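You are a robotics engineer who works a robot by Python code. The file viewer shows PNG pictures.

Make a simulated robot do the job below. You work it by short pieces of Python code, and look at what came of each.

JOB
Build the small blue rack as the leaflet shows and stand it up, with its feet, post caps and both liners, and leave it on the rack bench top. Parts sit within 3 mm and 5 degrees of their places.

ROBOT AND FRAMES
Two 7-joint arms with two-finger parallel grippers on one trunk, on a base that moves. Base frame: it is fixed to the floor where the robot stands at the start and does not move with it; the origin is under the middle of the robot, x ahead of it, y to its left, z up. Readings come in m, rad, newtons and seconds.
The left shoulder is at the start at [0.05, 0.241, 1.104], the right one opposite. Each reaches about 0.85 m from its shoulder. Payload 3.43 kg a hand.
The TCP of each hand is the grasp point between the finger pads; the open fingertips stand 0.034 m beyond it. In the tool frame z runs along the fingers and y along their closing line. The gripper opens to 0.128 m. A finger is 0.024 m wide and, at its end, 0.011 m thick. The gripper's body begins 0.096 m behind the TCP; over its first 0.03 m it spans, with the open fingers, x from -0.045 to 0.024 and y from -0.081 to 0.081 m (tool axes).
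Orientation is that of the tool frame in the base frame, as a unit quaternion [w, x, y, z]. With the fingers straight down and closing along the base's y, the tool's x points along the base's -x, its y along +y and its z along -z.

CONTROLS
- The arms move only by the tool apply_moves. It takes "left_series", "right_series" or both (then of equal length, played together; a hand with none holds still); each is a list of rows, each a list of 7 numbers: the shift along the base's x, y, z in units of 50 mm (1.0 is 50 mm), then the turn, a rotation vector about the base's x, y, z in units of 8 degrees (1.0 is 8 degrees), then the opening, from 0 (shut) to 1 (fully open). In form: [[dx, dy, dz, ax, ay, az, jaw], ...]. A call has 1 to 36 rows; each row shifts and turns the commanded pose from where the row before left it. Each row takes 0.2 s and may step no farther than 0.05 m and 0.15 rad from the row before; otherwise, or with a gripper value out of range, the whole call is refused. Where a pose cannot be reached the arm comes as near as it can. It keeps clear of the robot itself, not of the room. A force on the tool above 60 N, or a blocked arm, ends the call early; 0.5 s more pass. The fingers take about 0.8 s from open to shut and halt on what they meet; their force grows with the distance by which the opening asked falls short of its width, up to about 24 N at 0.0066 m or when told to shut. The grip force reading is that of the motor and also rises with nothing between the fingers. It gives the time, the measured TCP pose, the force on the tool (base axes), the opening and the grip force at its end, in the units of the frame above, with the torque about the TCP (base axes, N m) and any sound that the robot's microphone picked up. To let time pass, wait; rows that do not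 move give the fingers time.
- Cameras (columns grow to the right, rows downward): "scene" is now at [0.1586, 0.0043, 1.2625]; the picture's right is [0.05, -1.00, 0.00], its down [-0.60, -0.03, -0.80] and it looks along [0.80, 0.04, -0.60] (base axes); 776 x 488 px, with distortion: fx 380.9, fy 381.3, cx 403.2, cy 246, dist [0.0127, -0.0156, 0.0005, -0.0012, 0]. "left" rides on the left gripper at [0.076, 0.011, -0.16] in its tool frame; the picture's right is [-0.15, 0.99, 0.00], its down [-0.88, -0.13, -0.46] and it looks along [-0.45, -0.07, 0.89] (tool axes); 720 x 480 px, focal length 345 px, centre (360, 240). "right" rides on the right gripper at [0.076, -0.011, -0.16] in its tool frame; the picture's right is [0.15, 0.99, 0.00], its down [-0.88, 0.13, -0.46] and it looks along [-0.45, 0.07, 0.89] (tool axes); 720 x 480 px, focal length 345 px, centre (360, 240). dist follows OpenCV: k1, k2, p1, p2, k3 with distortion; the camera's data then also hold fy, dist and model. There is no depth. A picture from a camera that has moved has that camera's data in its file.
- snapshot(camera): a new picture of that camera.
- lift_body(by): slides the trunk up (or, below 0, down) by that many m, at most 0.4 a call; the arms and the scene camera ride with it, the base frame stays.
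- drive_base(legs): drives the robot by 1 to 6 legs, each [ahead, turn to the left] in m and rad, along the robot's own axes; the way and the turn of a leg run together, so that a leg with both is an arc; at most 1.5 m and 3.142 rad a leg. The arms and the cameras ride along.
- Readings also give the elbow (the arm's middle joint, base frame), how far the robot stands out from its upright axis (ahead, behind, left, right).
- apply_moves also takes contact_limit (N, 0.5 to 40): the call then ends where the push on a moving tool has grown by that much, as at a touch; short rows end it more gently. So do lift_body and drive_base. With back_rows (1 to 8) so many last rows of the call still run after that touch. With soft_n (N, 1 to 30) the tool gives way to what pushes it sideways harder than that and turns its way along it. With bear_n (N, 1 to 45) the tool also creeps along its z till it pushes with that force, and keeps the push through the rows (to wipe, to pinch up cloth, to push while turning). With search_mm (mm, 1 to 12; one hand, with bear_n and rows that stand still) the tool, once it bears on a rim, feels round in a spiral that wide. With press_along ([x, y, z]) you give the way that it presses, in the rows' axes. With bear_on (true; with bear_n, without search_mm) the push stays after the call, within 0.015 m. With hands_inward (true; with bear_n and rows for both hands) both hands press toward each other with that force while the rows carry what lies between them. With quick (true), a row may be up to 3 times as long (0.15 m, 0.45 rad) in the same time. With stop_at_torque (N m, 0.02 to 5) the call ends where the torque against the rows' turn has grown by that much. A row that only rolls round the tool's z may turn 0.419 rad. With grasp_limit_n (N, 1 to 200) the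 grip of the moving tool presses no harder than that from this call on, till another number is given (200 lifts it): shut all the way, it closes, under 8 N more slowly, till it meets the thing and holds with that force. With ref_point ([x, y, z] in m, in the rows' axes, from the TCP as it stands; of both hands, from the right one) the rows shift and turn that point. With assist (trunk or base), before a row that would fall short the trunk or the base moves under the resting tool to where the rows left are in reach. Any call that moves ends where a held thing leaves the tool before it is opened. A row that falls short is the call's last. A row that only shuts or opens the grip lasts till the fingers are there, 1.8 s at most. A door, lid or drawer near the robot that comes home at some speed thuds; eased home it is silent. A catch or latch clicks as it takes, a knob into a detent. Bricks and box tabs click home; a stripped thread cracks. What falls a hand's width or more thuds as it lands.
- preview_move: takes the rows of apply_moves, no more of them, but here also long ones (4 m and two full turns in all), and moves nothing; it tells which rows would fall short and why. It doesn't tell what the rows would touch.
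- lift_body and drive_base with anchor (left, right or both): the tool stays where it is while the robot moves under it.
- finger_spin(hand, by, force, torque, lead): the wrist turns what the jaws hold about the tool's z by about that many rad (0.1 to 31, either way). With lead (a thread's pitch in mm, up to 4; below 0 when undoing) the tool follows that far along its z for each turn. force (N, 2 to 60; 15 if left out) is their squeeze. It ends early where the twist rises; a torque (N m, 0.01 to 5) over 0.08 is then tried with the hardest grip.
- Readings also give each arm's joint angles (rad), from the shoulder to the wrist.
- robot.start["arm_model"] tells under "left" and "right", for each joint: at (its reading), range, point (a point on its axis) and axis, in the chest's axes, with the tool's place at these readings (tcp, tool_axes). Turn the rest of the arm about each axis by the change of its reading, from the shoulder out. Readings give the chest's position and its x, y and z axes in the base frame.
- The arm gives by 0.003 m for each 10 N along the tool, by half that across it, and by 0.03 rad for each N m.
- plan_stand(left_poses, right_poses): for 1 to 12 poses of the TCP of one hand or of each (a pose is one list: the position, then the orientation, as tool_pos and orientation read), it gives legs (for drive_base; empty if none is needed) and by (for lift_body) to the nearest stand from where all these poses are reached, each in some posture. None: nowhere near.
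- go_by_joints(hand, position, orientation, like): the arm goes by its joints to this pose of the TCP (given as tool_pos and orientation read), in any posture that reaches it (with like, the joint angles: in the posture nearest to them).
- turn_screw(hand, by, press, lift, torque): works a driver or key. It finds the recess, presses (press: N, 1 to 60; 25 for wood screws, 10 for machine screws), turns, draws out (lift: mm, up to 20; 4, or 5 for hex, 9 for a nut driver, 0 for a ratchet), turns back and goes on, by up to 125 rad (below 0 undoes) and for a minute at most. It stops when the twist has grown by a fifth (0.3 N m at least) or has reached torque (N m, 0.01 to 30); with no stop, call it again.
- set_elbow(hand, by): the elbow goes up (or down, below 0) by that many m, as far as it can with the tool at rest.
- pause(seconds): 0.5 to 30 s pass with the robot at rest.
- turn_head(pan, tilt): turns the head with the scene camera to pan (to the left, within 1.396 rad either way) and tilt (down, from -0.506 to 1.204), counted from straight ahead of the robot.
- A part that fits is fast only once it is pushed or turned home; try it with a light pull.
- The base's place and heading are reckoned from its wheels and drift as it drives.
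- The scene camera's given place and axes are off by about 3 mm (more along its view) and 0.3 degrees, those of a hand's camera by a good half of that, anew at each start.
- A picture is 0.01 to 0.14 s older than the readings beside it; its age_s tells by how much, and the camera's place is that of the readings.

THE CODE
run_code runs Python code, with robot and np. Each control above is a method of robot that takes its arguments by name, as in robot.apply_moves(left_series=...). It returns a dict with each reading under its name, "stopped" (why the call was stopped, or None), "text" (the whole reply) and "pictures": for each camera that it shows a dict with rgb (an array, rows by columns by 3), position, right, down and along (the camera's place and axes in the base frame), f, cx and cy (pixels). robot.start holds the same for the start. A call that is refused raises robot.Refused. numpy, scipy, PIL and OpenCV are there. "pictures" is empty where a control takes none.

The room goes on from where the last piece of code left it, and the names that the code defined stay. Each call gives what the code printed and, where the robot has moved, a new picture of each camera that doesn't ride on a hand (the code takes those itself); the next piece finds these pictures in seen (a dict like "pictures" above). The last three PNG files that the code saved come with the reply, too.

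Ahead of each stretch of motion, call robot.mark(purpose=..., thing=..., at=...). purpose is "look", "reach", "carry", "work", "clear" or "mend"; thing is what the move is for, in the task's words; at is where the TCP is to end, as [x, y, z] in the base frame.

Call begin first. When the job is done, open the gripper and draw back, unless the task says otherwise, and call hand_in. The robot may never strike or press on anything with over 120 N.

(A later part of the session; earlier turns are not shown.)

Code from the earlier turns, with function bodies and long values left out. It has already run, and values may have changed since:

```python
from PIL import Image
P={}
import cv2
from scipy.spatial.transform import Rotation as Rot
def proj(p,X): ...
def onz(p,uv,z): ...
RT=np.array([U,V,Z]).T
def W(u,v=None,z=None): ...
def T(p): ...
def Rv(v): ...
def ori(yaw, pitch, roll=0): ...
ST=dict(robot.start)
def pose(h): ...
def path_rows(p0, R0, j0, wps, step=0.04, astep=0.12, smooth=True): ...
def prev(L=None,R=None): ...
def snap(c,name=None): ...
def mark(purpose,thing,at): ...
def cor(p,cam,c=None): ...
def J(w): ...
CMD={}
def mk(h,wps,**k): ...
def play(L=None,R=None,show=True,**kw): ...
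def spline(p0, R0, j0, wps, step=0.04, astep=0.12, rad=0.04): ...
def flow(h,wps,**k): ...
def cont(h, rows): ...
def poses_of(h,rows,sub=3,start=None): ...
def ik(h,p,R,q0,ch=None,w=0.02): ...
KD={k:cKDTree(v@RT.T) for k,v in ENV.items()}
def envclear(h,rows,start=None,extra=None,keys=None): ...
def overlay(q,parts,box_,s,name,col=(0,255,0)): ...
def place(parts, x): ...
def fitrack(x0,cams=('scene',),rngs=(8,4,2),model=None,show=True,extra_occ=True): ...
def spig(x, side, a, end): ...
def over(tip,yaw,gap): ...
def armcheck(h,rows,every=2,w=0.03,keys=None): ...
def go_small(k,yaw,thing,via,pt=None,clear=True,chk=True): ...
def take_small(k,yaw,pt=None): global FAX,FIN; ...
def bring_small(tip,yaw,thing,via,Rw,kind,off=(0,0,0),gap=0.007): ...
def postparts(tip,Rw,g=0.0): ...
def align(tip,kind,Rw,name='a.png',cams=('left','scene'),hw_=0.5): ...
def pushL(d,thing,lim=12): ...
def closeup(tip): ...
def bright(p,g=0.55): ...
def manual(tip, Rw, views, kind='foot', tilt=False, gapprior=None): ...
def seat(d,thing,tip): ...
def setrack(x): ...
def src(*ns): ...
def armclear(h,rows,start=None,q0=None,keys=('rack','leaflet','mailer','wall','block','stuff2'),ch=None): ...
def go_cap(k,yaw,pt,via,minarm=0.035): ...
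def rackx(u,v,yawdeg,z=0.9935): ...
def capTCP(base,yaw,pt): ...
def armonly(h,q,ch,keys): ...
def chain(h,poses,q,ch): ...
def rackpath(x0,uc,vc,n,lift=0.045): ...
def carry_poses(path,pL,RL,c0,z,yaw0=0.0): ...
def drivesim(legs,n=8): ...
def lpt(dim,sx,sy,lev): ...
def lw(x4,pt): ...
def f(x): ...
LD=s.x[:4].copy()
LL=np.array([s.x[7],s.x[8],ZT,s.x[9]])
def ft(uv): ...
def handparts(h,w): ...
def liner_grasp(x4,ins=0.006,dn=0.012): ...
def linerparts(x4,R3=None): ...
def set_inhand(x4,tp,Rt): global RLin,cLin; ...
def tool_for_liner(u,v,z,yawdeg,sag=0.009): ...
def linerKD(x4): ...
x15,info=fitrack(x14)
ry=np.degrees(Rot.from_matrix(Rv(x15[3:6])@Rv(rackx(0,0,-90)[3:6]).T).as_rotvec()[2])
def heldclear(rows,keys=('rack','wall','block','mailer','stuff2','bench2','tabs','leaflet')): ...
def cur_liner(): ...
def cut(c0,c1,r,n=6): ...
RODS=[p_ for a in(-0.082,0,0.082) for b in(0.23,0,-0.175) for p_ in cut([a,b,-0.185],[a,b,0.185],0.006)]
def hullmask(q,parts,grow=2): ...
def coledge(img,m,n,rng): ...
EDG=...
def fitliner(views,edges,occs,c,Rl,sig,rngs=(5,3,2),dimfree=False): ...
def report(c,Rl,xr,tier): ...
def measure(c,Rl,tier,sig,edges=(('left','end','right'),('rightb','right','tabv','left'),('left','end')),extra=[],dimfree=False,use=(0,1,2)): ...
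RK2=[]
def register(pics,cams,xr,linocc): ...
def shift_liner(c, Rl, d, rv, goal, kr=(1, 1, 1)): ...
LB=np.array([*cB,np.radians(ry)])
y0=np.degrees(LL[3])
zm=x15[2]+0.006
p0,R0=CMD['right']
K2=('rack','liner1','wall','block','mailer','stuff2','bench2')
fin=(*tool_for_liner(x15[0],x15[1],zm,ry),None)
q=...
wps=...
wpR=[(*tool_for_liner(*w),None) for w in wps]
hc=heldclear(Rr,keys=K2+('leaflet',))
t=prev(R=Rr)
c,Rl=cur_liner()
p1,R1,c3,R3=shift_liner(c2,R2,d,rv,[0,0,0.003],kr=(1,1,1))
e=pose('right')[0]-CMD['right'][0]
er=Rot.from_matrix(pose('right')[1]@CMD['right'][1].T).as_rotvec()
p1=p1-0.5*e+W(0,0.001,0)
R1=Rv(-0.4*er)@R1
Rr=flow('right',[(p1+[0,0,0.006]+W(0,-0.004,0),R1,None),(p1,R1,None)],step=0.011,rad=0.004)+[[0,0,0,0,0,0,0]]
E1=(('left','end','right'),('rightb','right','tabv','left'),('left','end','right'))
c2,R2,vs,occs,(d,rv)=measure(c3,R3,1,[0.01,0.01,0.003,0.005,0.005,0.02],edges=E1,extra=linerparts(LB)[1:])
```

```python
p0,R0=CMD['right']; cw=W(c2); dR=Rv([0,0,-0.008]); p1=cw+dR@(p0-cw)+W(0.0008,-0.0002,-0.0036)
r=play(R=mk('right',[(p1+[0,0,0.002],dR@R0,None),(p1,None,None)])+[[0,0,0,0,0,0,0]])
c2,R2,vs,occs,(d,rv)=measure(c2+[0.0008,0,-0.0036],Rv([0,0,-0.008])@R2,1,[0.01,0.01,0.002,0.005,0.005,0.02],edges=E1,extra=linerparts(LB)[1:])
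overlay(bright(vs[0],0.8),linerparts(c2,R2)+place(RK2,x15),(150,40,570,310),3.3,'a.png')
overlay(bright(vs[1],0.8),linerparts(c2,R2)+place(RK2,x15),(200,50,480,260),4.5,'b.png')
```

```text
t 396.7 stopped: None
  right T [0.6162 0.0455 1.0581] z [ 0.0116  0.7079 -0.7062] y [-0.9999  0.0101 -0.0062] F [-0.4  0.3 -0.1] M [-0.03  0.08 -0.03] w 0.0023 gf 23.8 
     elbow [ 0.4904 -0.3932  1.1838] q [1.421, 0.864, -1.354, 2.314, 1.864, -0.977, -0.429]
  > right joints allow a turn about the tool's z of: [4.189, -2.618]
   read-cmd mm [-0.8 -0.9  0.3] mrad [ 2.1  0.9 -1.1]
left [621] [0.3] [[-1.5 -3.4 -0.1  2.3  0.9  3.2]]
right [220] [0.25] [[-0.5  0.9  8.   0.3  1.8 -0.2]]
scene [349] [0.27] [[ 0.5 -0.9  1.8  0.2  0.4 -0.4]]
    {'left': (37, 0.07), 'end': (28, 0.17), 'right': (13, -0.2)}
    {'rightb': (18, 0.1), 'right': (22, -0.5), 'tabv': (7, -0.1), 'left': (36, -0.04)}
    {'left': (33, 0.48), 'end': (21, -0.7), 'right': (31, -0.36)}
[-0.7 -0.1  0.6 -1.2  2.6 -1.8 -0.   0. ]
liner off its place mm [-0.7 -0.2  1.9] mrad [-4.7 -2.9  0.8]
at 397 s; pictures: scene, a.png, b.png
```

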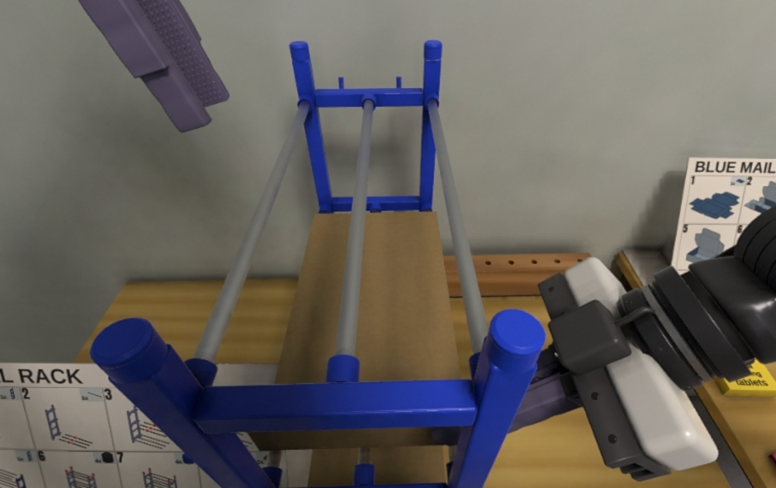

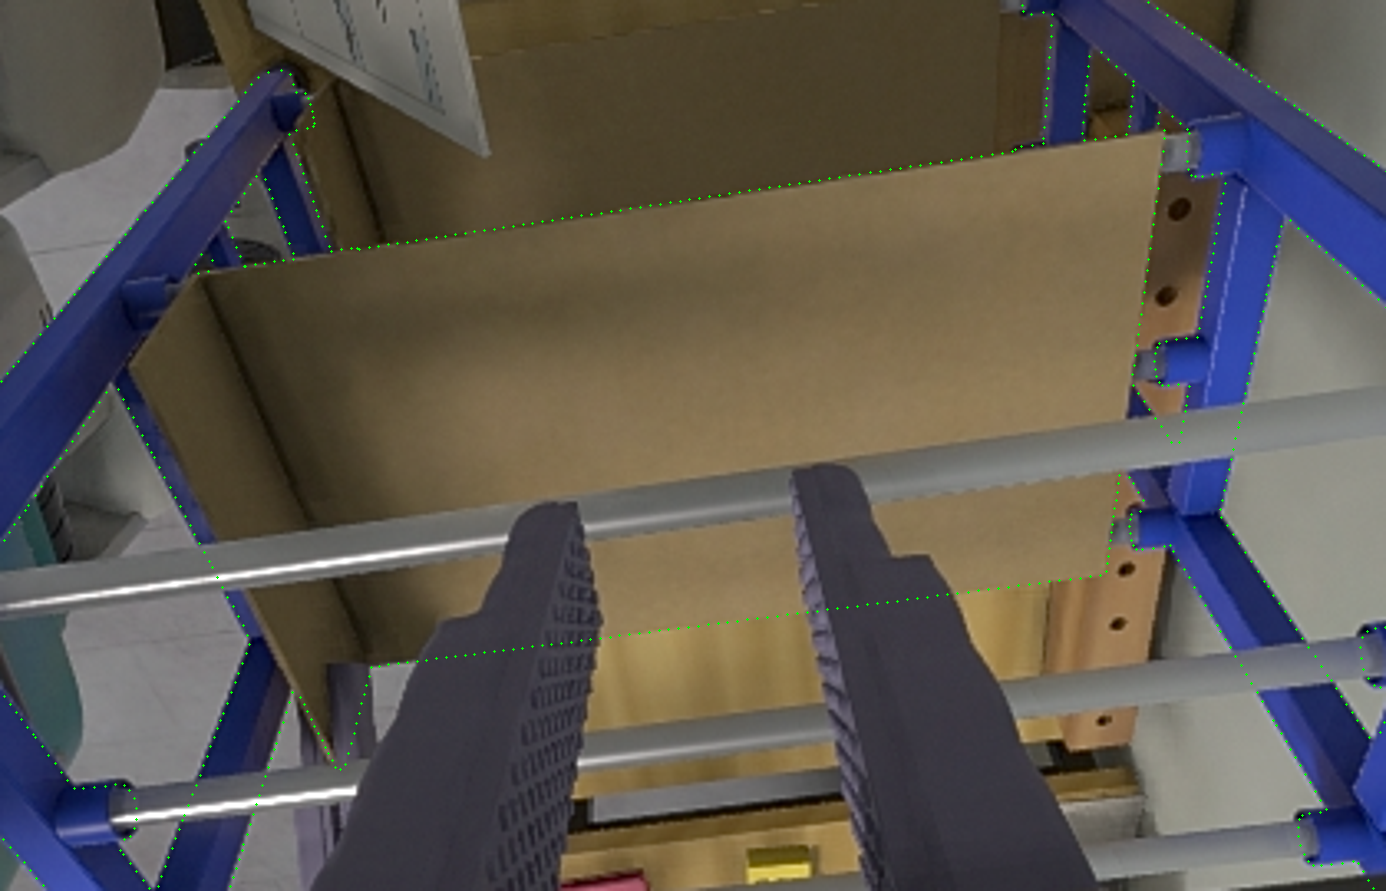

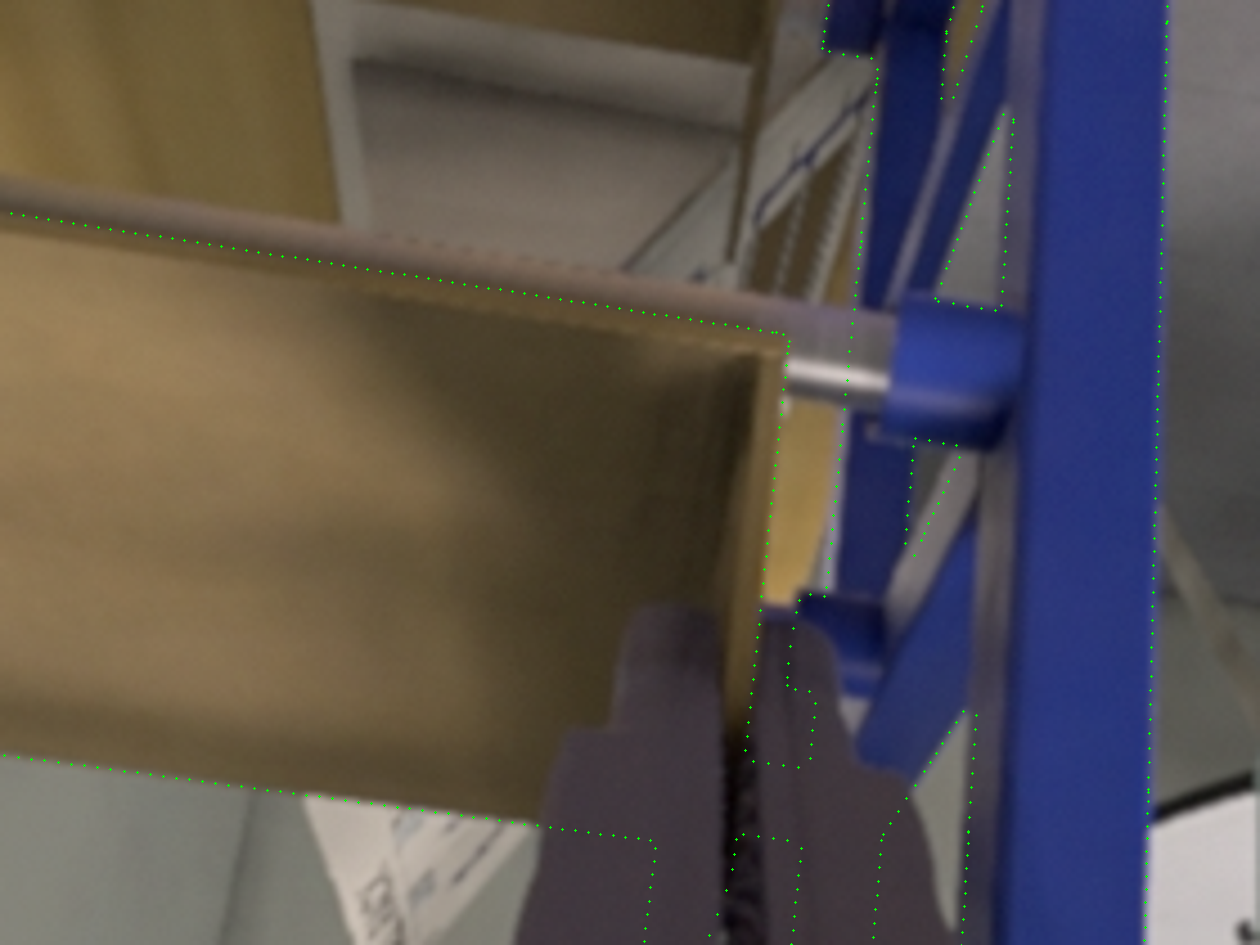

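```python
p0,R0=CMD['right']; p1=p0+W(0.0008,0,-0.0013)
r=play(R=mk('right',[(p1,None,None)]),show=False)
mark("clear","liner",p1-0.06*R0[:,2])
r=play(R=mk('right',[(None,None,J(0.012)),(None,None,None),(p1-0.06*R0[:,2],None,None,0.015)]))
cM,RM,vs,occs,(d,rv)=measure(np.r_[c2[:2],zm],Rv([0,0,np.radians(ry)]),1,[0.01,0.01,0.0007,0.002,0.002,0.02],edges=E1,extra=linerparts(LB)[1:])
overlay(bright(vs[0],0.8),linerparts(cM,RM)+place(RK2,x15),(150,20,570,310),3.3,'a.png')
overlay(bright(vs[1],0.8),linerparts(cM,RM)+place(RK2,x15),(200,50,480,260),4.5,'b.png')
```

```text
t 399.3 stopped: None
  right T [0.6171 0.0008 1.099 ] z [ 0.0112  0.7101 -0.704 ] y [-0.9999  0.0088 -0.007 ] F [ 0.2 -0.8 -0.5] M [ 0.01  0.03 -0.02] w 0.0126 gf 0.1 
     elbow [ 0.4547 -0.4099  1.197 ] q [1.459, 0.99, -1.234, 2.283, 2.07, -1.103, -0.553]
  > right joints allow a turn about the tool's z of: [4.189, -2.618]
   read-cmd mm [-0.1 -3.2  0. ] mrad [5.2 0.1 0.3]
left [619] [0.31] [[-1.5 -3.3 -0.2  2.3  1.   3.2]]
right [221] [0.24] [[-0.7  0.9  7.7 -0.4  0.9  0.7]]
scene [371] [0.28] [[ 0.4 -1.1  1.9  0.4  0.5 -0.6]]
    {'left': (37, 0.18), 'end': (27, 0.17), 'right': (16, -0.36)}
    {'rightb': (5, 0.05), 'right': (28, -0.1), 'tabv': (15, -0.1), 'left': (35, -0.0)}
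    {'left': (33, 0.59), 'end': (4, -0.41), 'right': (33, -0.2)}
[ 1.7 -0.5 -1.2 -0.5  2.8  1.9 -0.   0. ]
liner off its place mm [ 1.  -0.6 -1.2] mrad [-0.5  2.8  1.9]
at 399 s; pictures: scene, a.png, b.png
```

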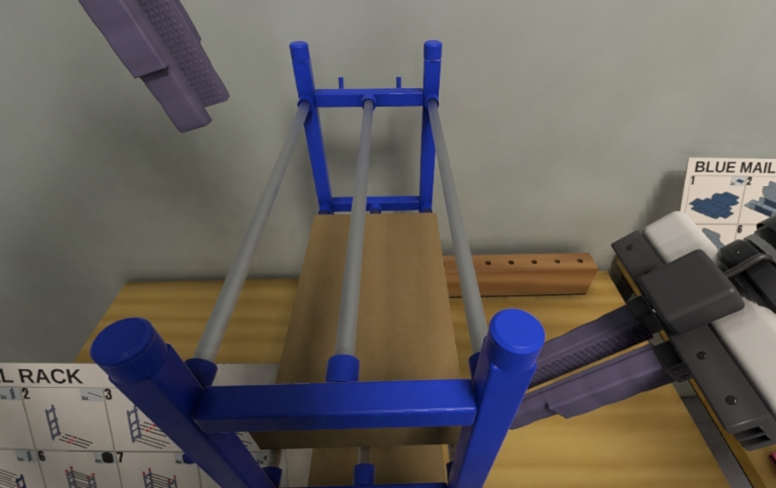

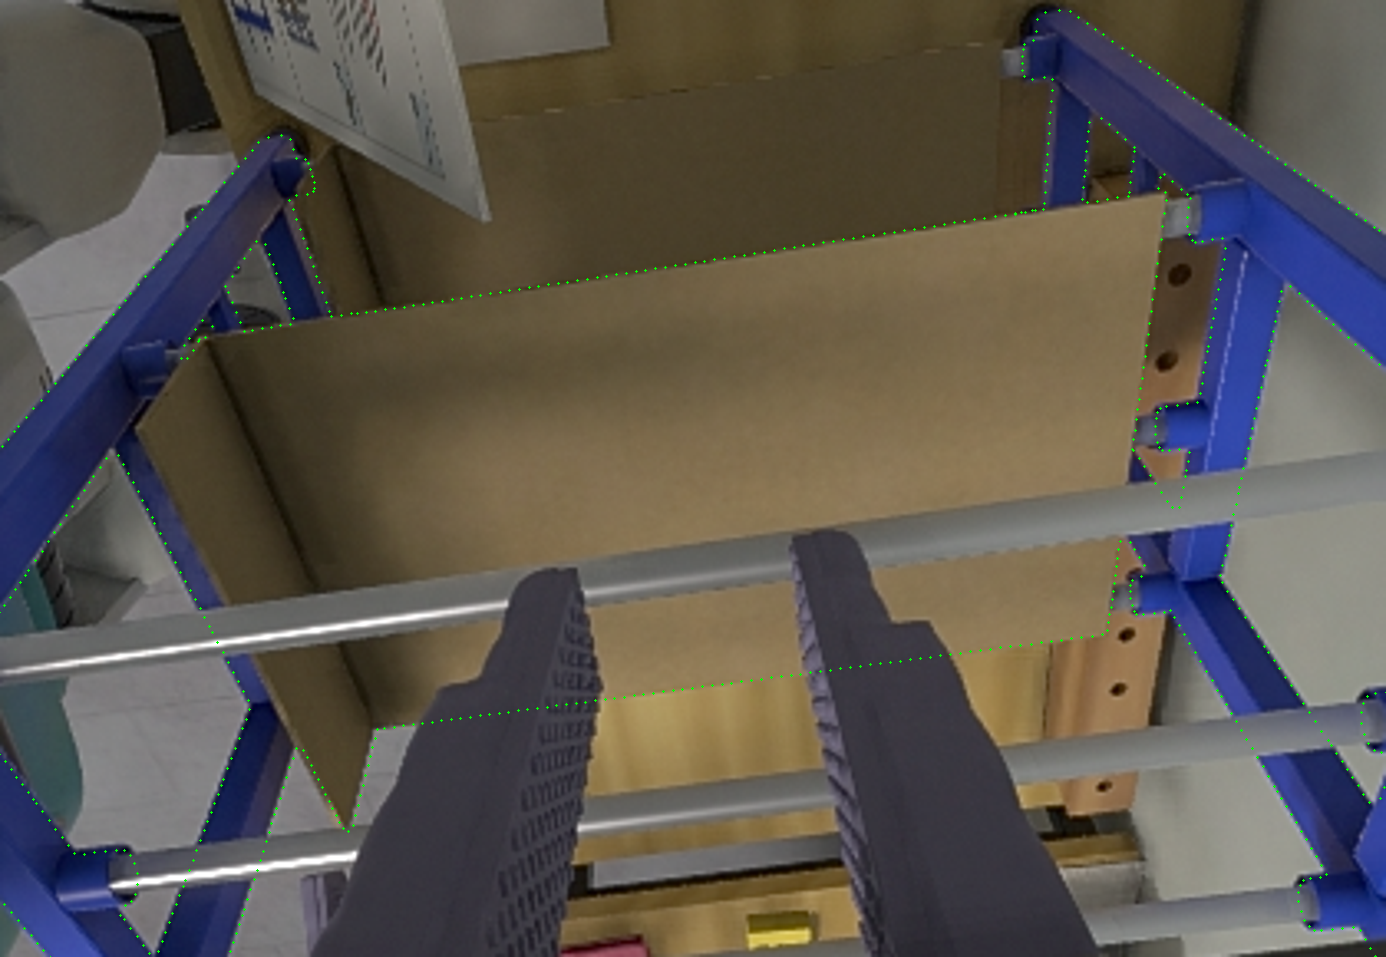

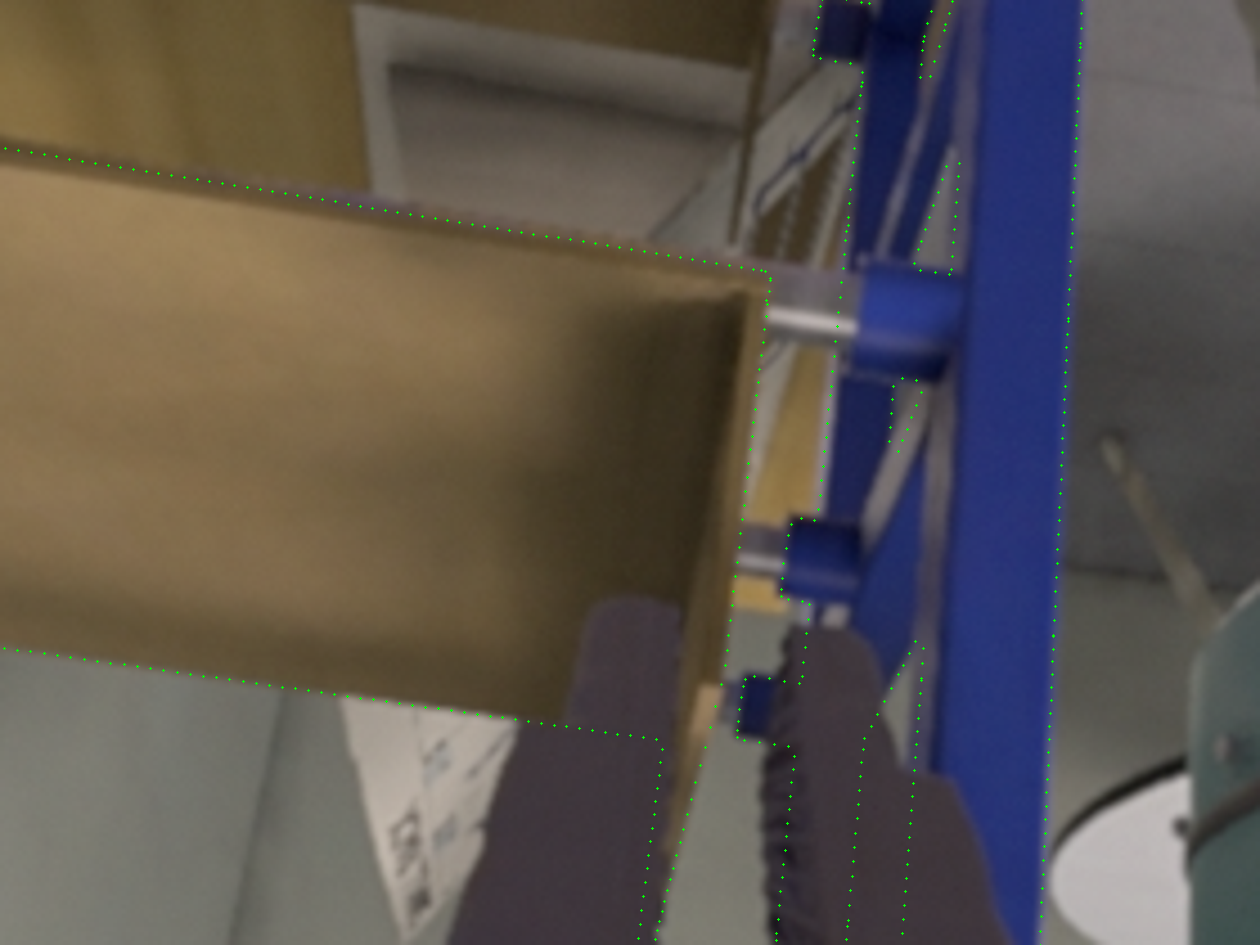

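```python
def lines_on(q,segs,bx,s,name,g=0.7):
    im=np.array(Image.fromarray(bright(q,g)['rgb']).crop(bx).resize((int((bx[2]-bx[0])*s),int((bx[3]-bx[1])*s)),Image.BICUBIC)).copy()
    for Xw,col in segs:
        ok=(Xw-q['position'])@q['along']>0.03
        for m in np.atleast_2d(proj(q,Xw[ok])): cv2.circle(im,(int(round((m[0]-bx[0]+0.5)*s)),int(round((m[1]-bx[1]+0.5)*s))),1,col,-1)
    if name: Image.fromarray(im).save(name)
    return im
def rodsil(q,a,b,n=160):
    C=place([np.array([[a,b,z] for z in np.linspace(-0.185,0.185,n)])],x15)[0]; ax=C[-1]-C[0]; ax/=np.linalg.norm(ax)
    nn=np.cross(ax,C[0]-q['position']); nn/=np.linalg.norm(nn); return np.vstack([C+0.006*nn,C-0.006*nn])
def ideal(tier,n=150):
    c=np.array([x15[0],x15[1],x15[2]+{0:-0.23,1:0}[tier]+0.006]); Rr=Rv([0,0,np.radians(ry)]); out=[]
    for en in('left','right','rightb','end','tabv','foot'):
        a,b=[lpt(LD,*k) for k in EDG[en]]; m=max(8,int(np.linalg.norm(a-b)/0.339*n)); out.append(((a+np.linspace(0,1,m)[:,None]*(b-a))@Rr.T+c)@RT.T)
    return np.vstack(out)
q=vs[1]
lines_on(q,[(rodsil(q,0.082,0,90),(255,0,0)),(ideal(1,80),(0,255,0))],(260,70,440,150),8,'a.png')
lines_on(q,[(rodsil(q,0.082,0,90),(255,0,0)),(ideal(1,80),(0,255,0))],(0,30,180,110),8,'b.png')
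q=vs[2]
lines_on(q,[(rodsil(q,0.082,0,60),(255,0,0)),(rodsil(q,-0.082,0,60),(255,0,0)),(ideal(1,60),(0,255,0))],(295,190,460,260),9,'c.png')
```

```text
at 399 s; pictures: a.png, b.png, c.png
```

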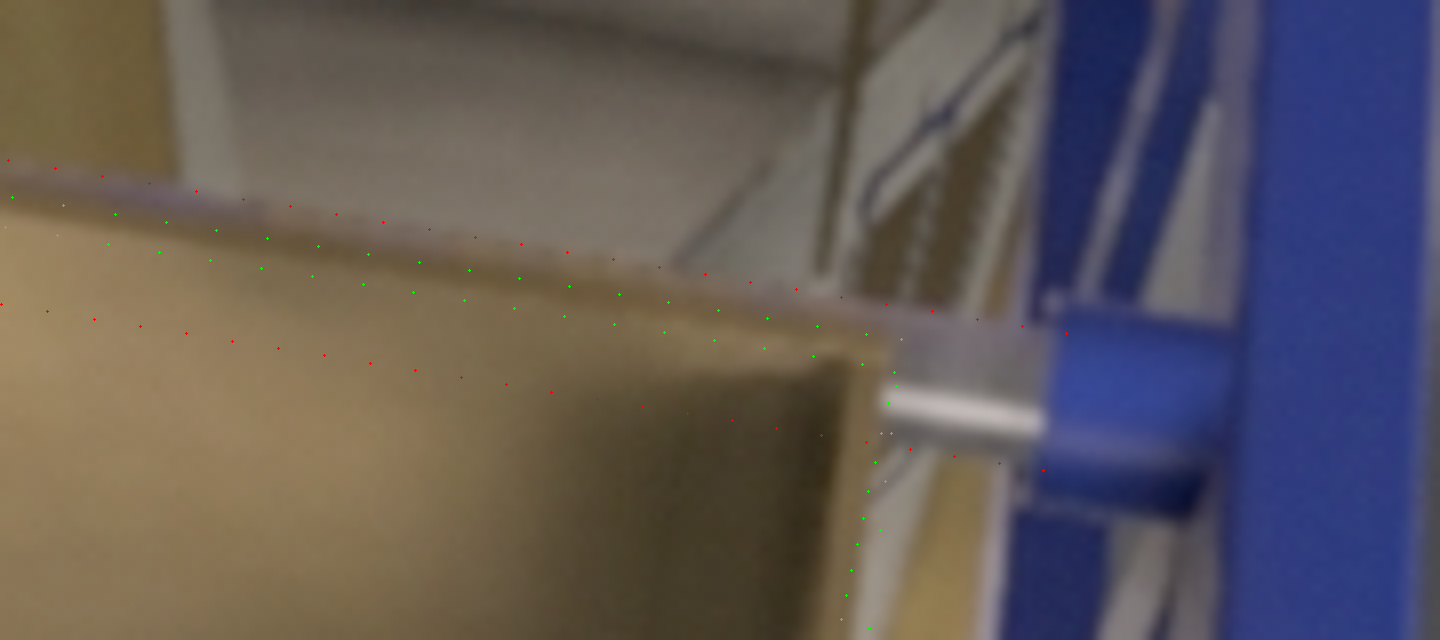

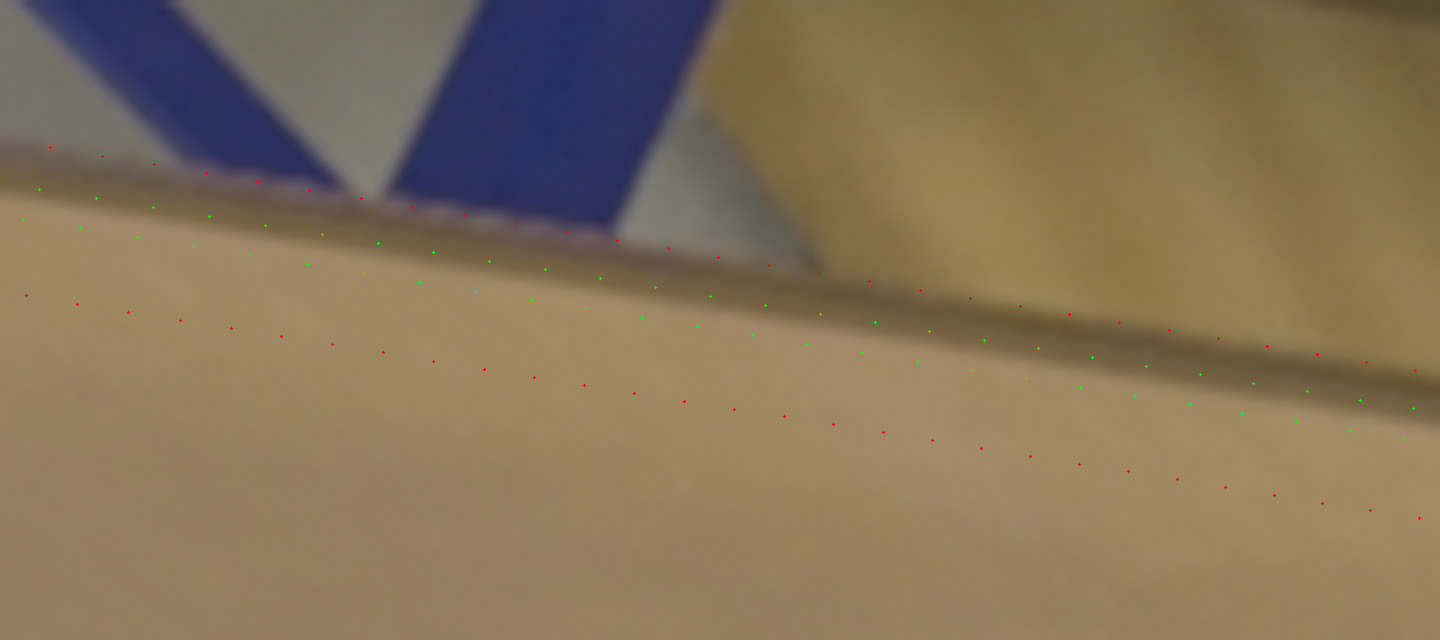

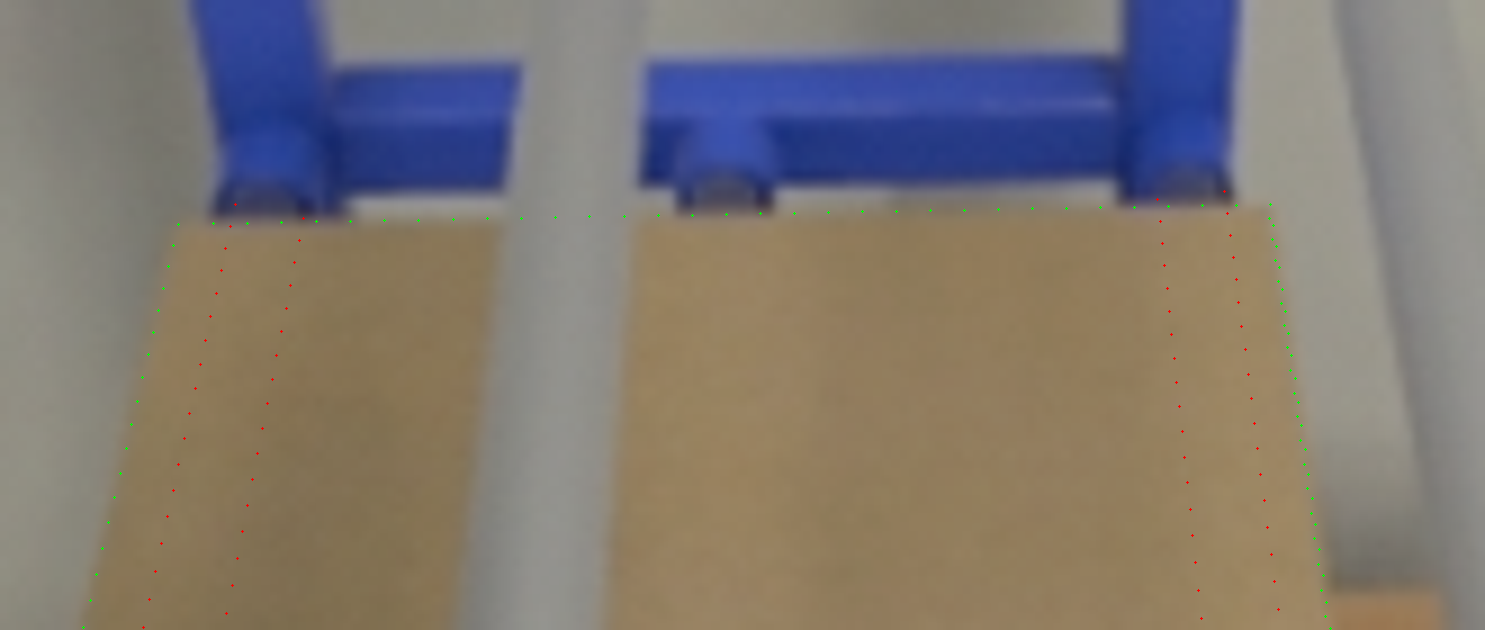

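```python
Rr_=Rv([0,0,np.radians(ry)]); ci=np.array([x15[0],x15[1],zm])
for i,es in((0,('left','end','right','crease','tabo')),(1,('right','tabv','left')),(2,('left','end','right'))):
    c_,R_,y=fitliner([vs[i]],[es],[occs[i]],ci,Rr_,[0.01,0.01,1e-5,1e-5,1e-5,0.02],dimfree=i!=1); print('mid',i,(y*1000).round(1))
cb=np.array([x15[0],x15[1],x15[2]-0.224]); oc_=occs[0]+linerparts(cM,RM)+[p_ for p_ in place(RODS+RK2,x15) if p_[:,2].min()>0.80]
c_,R_,y=fitliner([vs[0]],[('left','end','crease')],[oc_],cb,Rr_,[0.01,0.01,1e-5,1e-5,1e-5,0.02]); print('bottom',(y*1000).round(1))
a=lines_on(vs[0],[(ideal(1,60),(0,255,0)),(ideal(0,50),(255,255,0))],(170,20,530,260),4,'a.png')
a=lines_on(vs[2],[(ideal(1,60),(0,255,0)),(ideal(0,50),(255,255,0))],(235,300,485,488),5,'b.png')
```

```text
{'left': (37, -0.01), 'end': (28, -0.03), 'right': (16, -0.06), 'crease': (28, -0.18), 'tabo': (20, 0.18)}
mid 0 [-0.1 -0.1  0.   0.  -0.  -0.4  0.3  0.7]
    {'right': (28, 0.11), 'tabv': (15, -0.03), 'left': (35, -0.31)}
mid 1 [ 1.9 -2.5 -0.  -0.   0.  -5.5 -0.  -0. ]
    {'left': (34, -0.02), 'end': (17, 0.01), 'right': (34, -0.01)}
mid 2 [ 6.9 -0.3  0.  -0.   0.   2.2  0.1  1.1]
    {'left': (29, 0.01), 'end': (16, -0.01)}
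bottom [-0.2  0.9 -0.   0.   0.   1.6 -0.   0. ]
at 399 s; pictures: a.png, b.png
```

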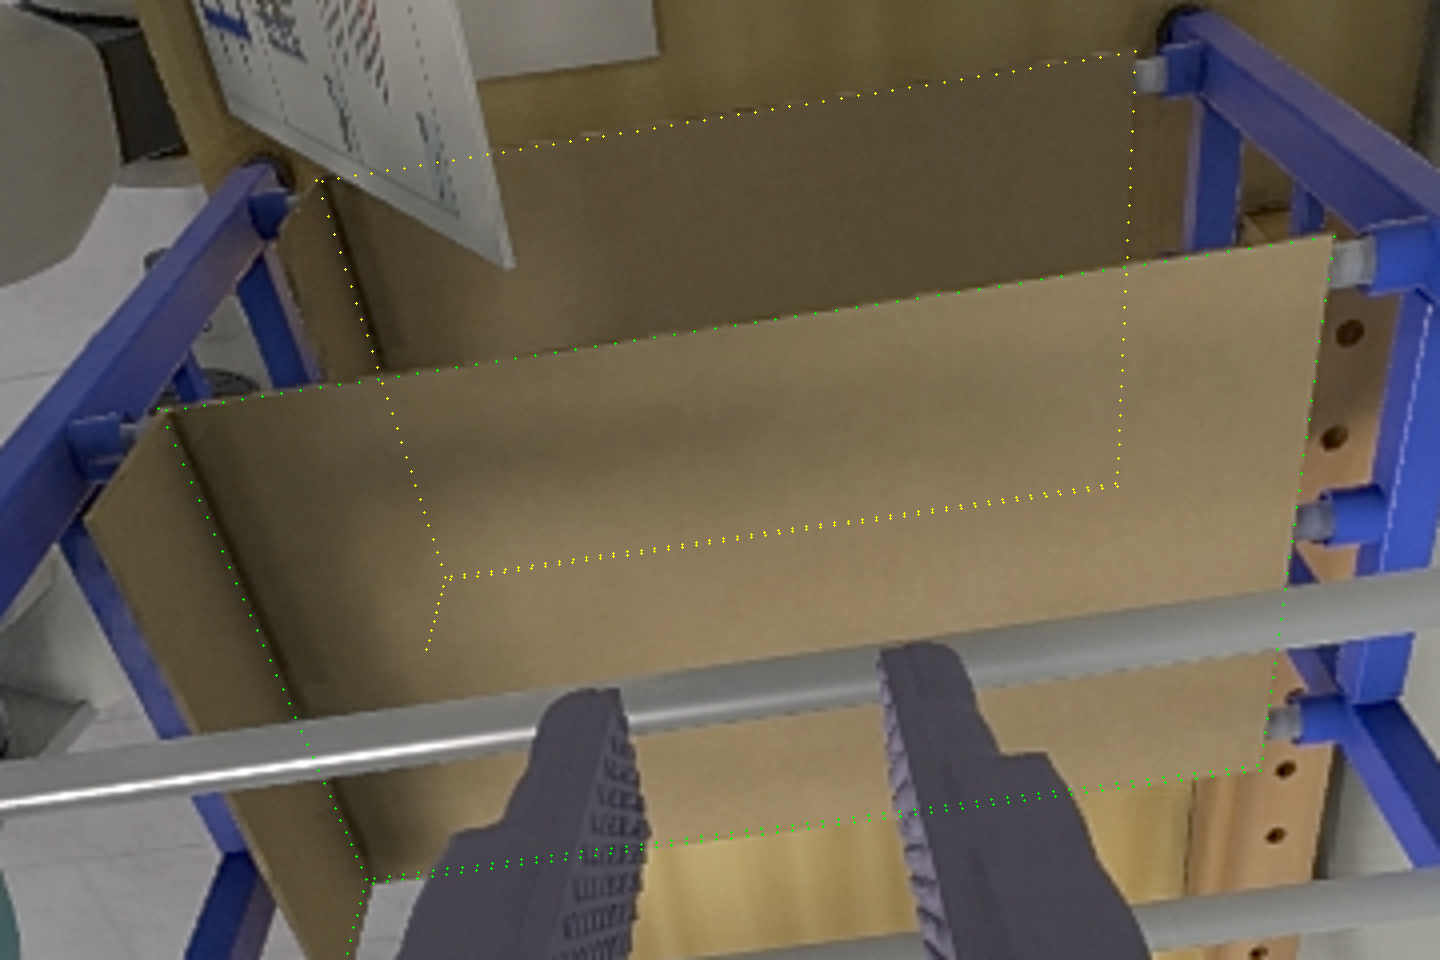

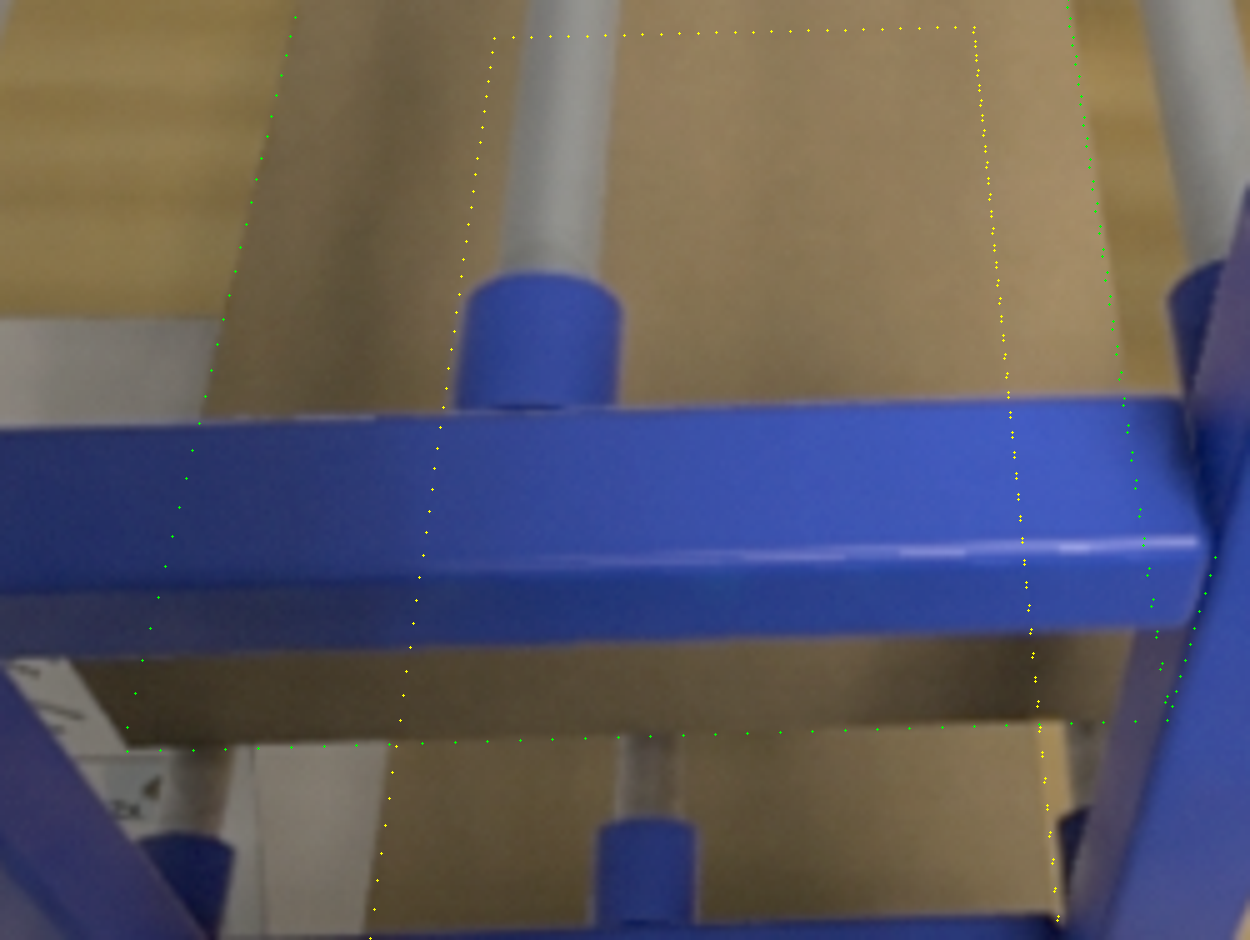

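```python
KD['liner2']=linerKD(np.array([*cM[:2],zm,np.radians(ry)]))
pR,RR_=CMD['right']; pL,RL_=CMD['left']
Rr=flow('right',[(pR+W(0,-0.04,0.005),None,J(0.02)),(W(0.64,-0.17,1.07),None,J(0.09))],rad=0.02)
L=flow('left',[(W(0.78,0.32,1.295),None,J(0.06)),(W(0.76,0.41,1.28),ori(-80,68),J(0.09))],rad=0.03)
cR_=envclear('right',Rr); cL_=envclear('left',L); print(cR_,cL_,armclear('right',Rr),armclear('left',L)); t=prev(L=L,R=Rr)
assert t['text'].startswith('every') and cR_['rack'][0]>0.015 and cL_.get('rack',(1,))[0]>0.03
mark("clear","rack",W(0.64,-0.17,1.07)); r=play(L=L,R=Rr)
pl=snap('left'); pr=snap('right'); ps=snap('scene')
Image.fromarray(bright(pl,0.8)['rgb'][::-1,::-1].copy()).resize((1260,840),Image.BICUBIC).save('a.png'); Image.fromarray(bright(pr,0.8)['rgb'][::-1,::-1].copy()).resize((1260,840),Image.BICUBIC).save('b.png')
x16,info=fitrack(x15); print(Rot.from_matrix(Rv(x16[3:6])@Rv(x15[3:6]).T).as_rotvec())
s0=cor(robot.start['pictures']['scene'],'scene'); qs=cor(ps,'scene')
print('mailer corner start/now',T(onz(s0,(808/1.5,333/1.5),0.759)),T(onz(cor(P['linS2'],'scene'),(663,317),0.759)))
```

```text
{'rack': (0.027, 'fing'), 'liner2': (0.027, 'fing')} {} ({}, np.float64(0.0), array([ 1.32,  1.32, -1.2 ,  1.97,  2.28, -1.39, -1.18])) ({'rack': (0.119, 'upper', 0)}, np.float64(0.0), array([ 2.56,  1.32, -1.75,  1.65,  2.21, -2.01, -0.55]))
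5 rows: every row is in reach
t 400.9 stopped: None
  left T [0.7599 0.4141 1.2757] z [ 0.0679 -0.3699 -0.9266] y [0.9845 0.1754 0.0021] F [ 0.8 -0.8 -0.3] M [-0.02  0.   -0.03] w 0.09 gf 0.0 
     elbow [0.5655 0.6184 1.2841] q [2.527, 1.333, -1.714, 1.655, 2.196, -2.014, -0.559]
  right T [ 0.6399 -0.1713  1.069 ] z [ 0.012   0.7057 -0.7084] y [-0.9999  0.0114 -0.0055] F [-0.1 -0.9  0.2] M [ 0.03  0.01 -0.03] w 0.0899 gf 0.1 
     elbow [ 0.3553 -0.4347  1.1937] q [1.328, 1.319, -1.213, 1.963, 2.278, -1.382, -1.182]
  > left joints allow a turn about the tool's z of: [2.443, -3.491]
  > right joints allow a turn about the tool's z of: [4.189, -1.92]
   read-cmd mm [-0.1  4.1 -4.3] mrad [-1.2 -2.3  1.8]
   read-cmd mm [-0.1 -1.3 -1. ] mrad [-1.   1.7 -2.4]
rack [ 0.7871  0.1324  0.9939 -1.2078  1.2173 -1.2113] moved [ 0.2  0.8 -0.2  0.2  0.7  5.2] [295] [0.23]
[0.0002 0.0007 0.0052]
mailer corner start/now [ 0.8979 -0.4294  0.759 ] [ 0.9228 -0.4256  0.759 ]
at 401 s; pictures: scene, a.png, b.png
```

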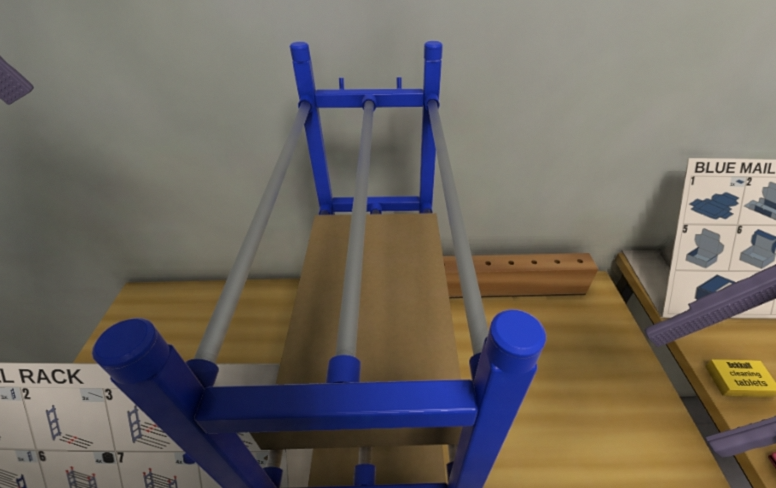

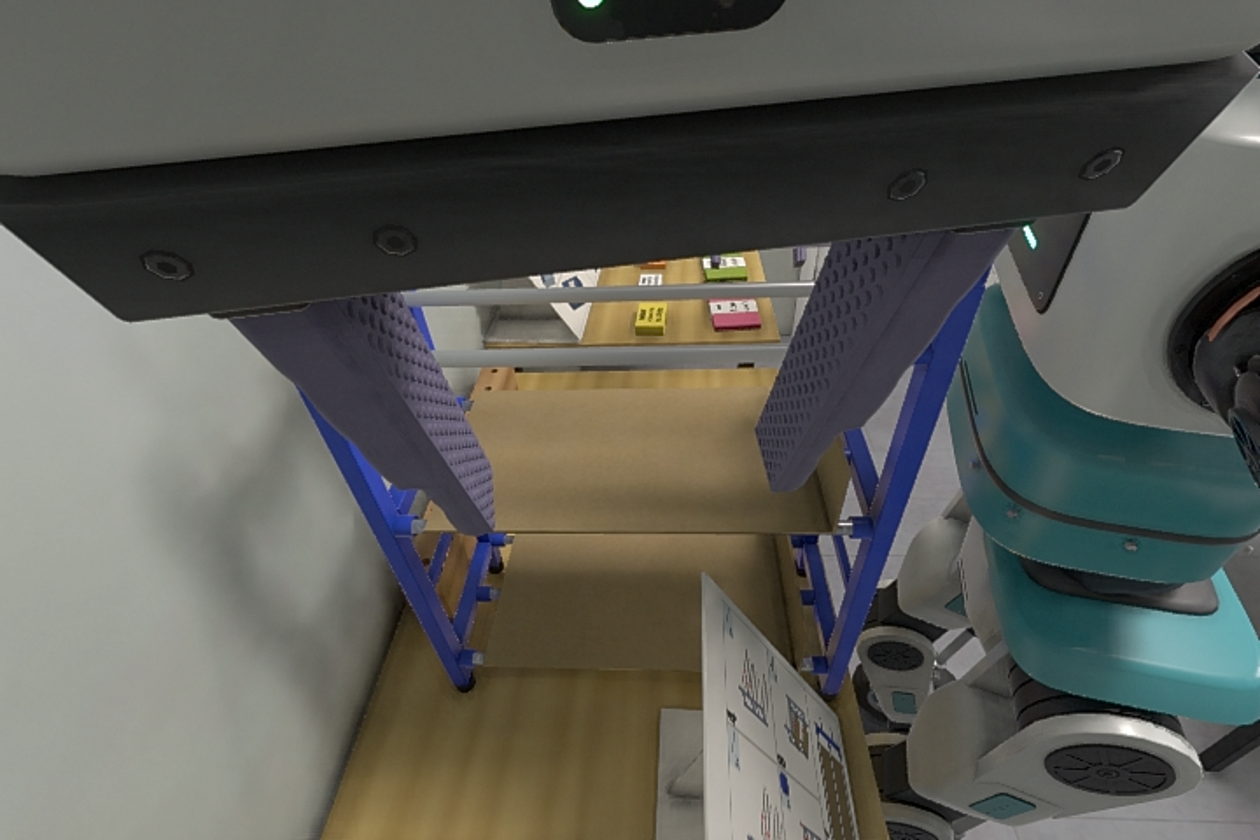

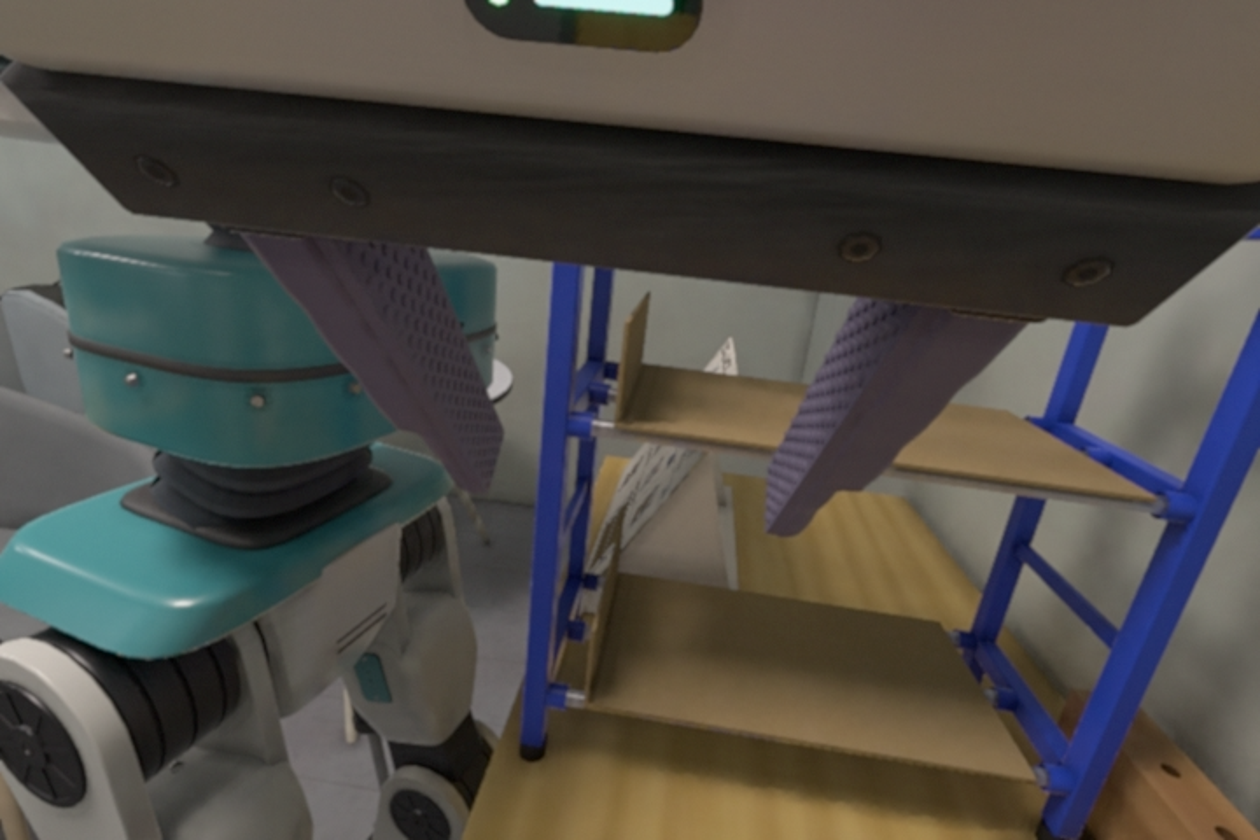

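Request:
hand_in()

```text
Handed in.
```

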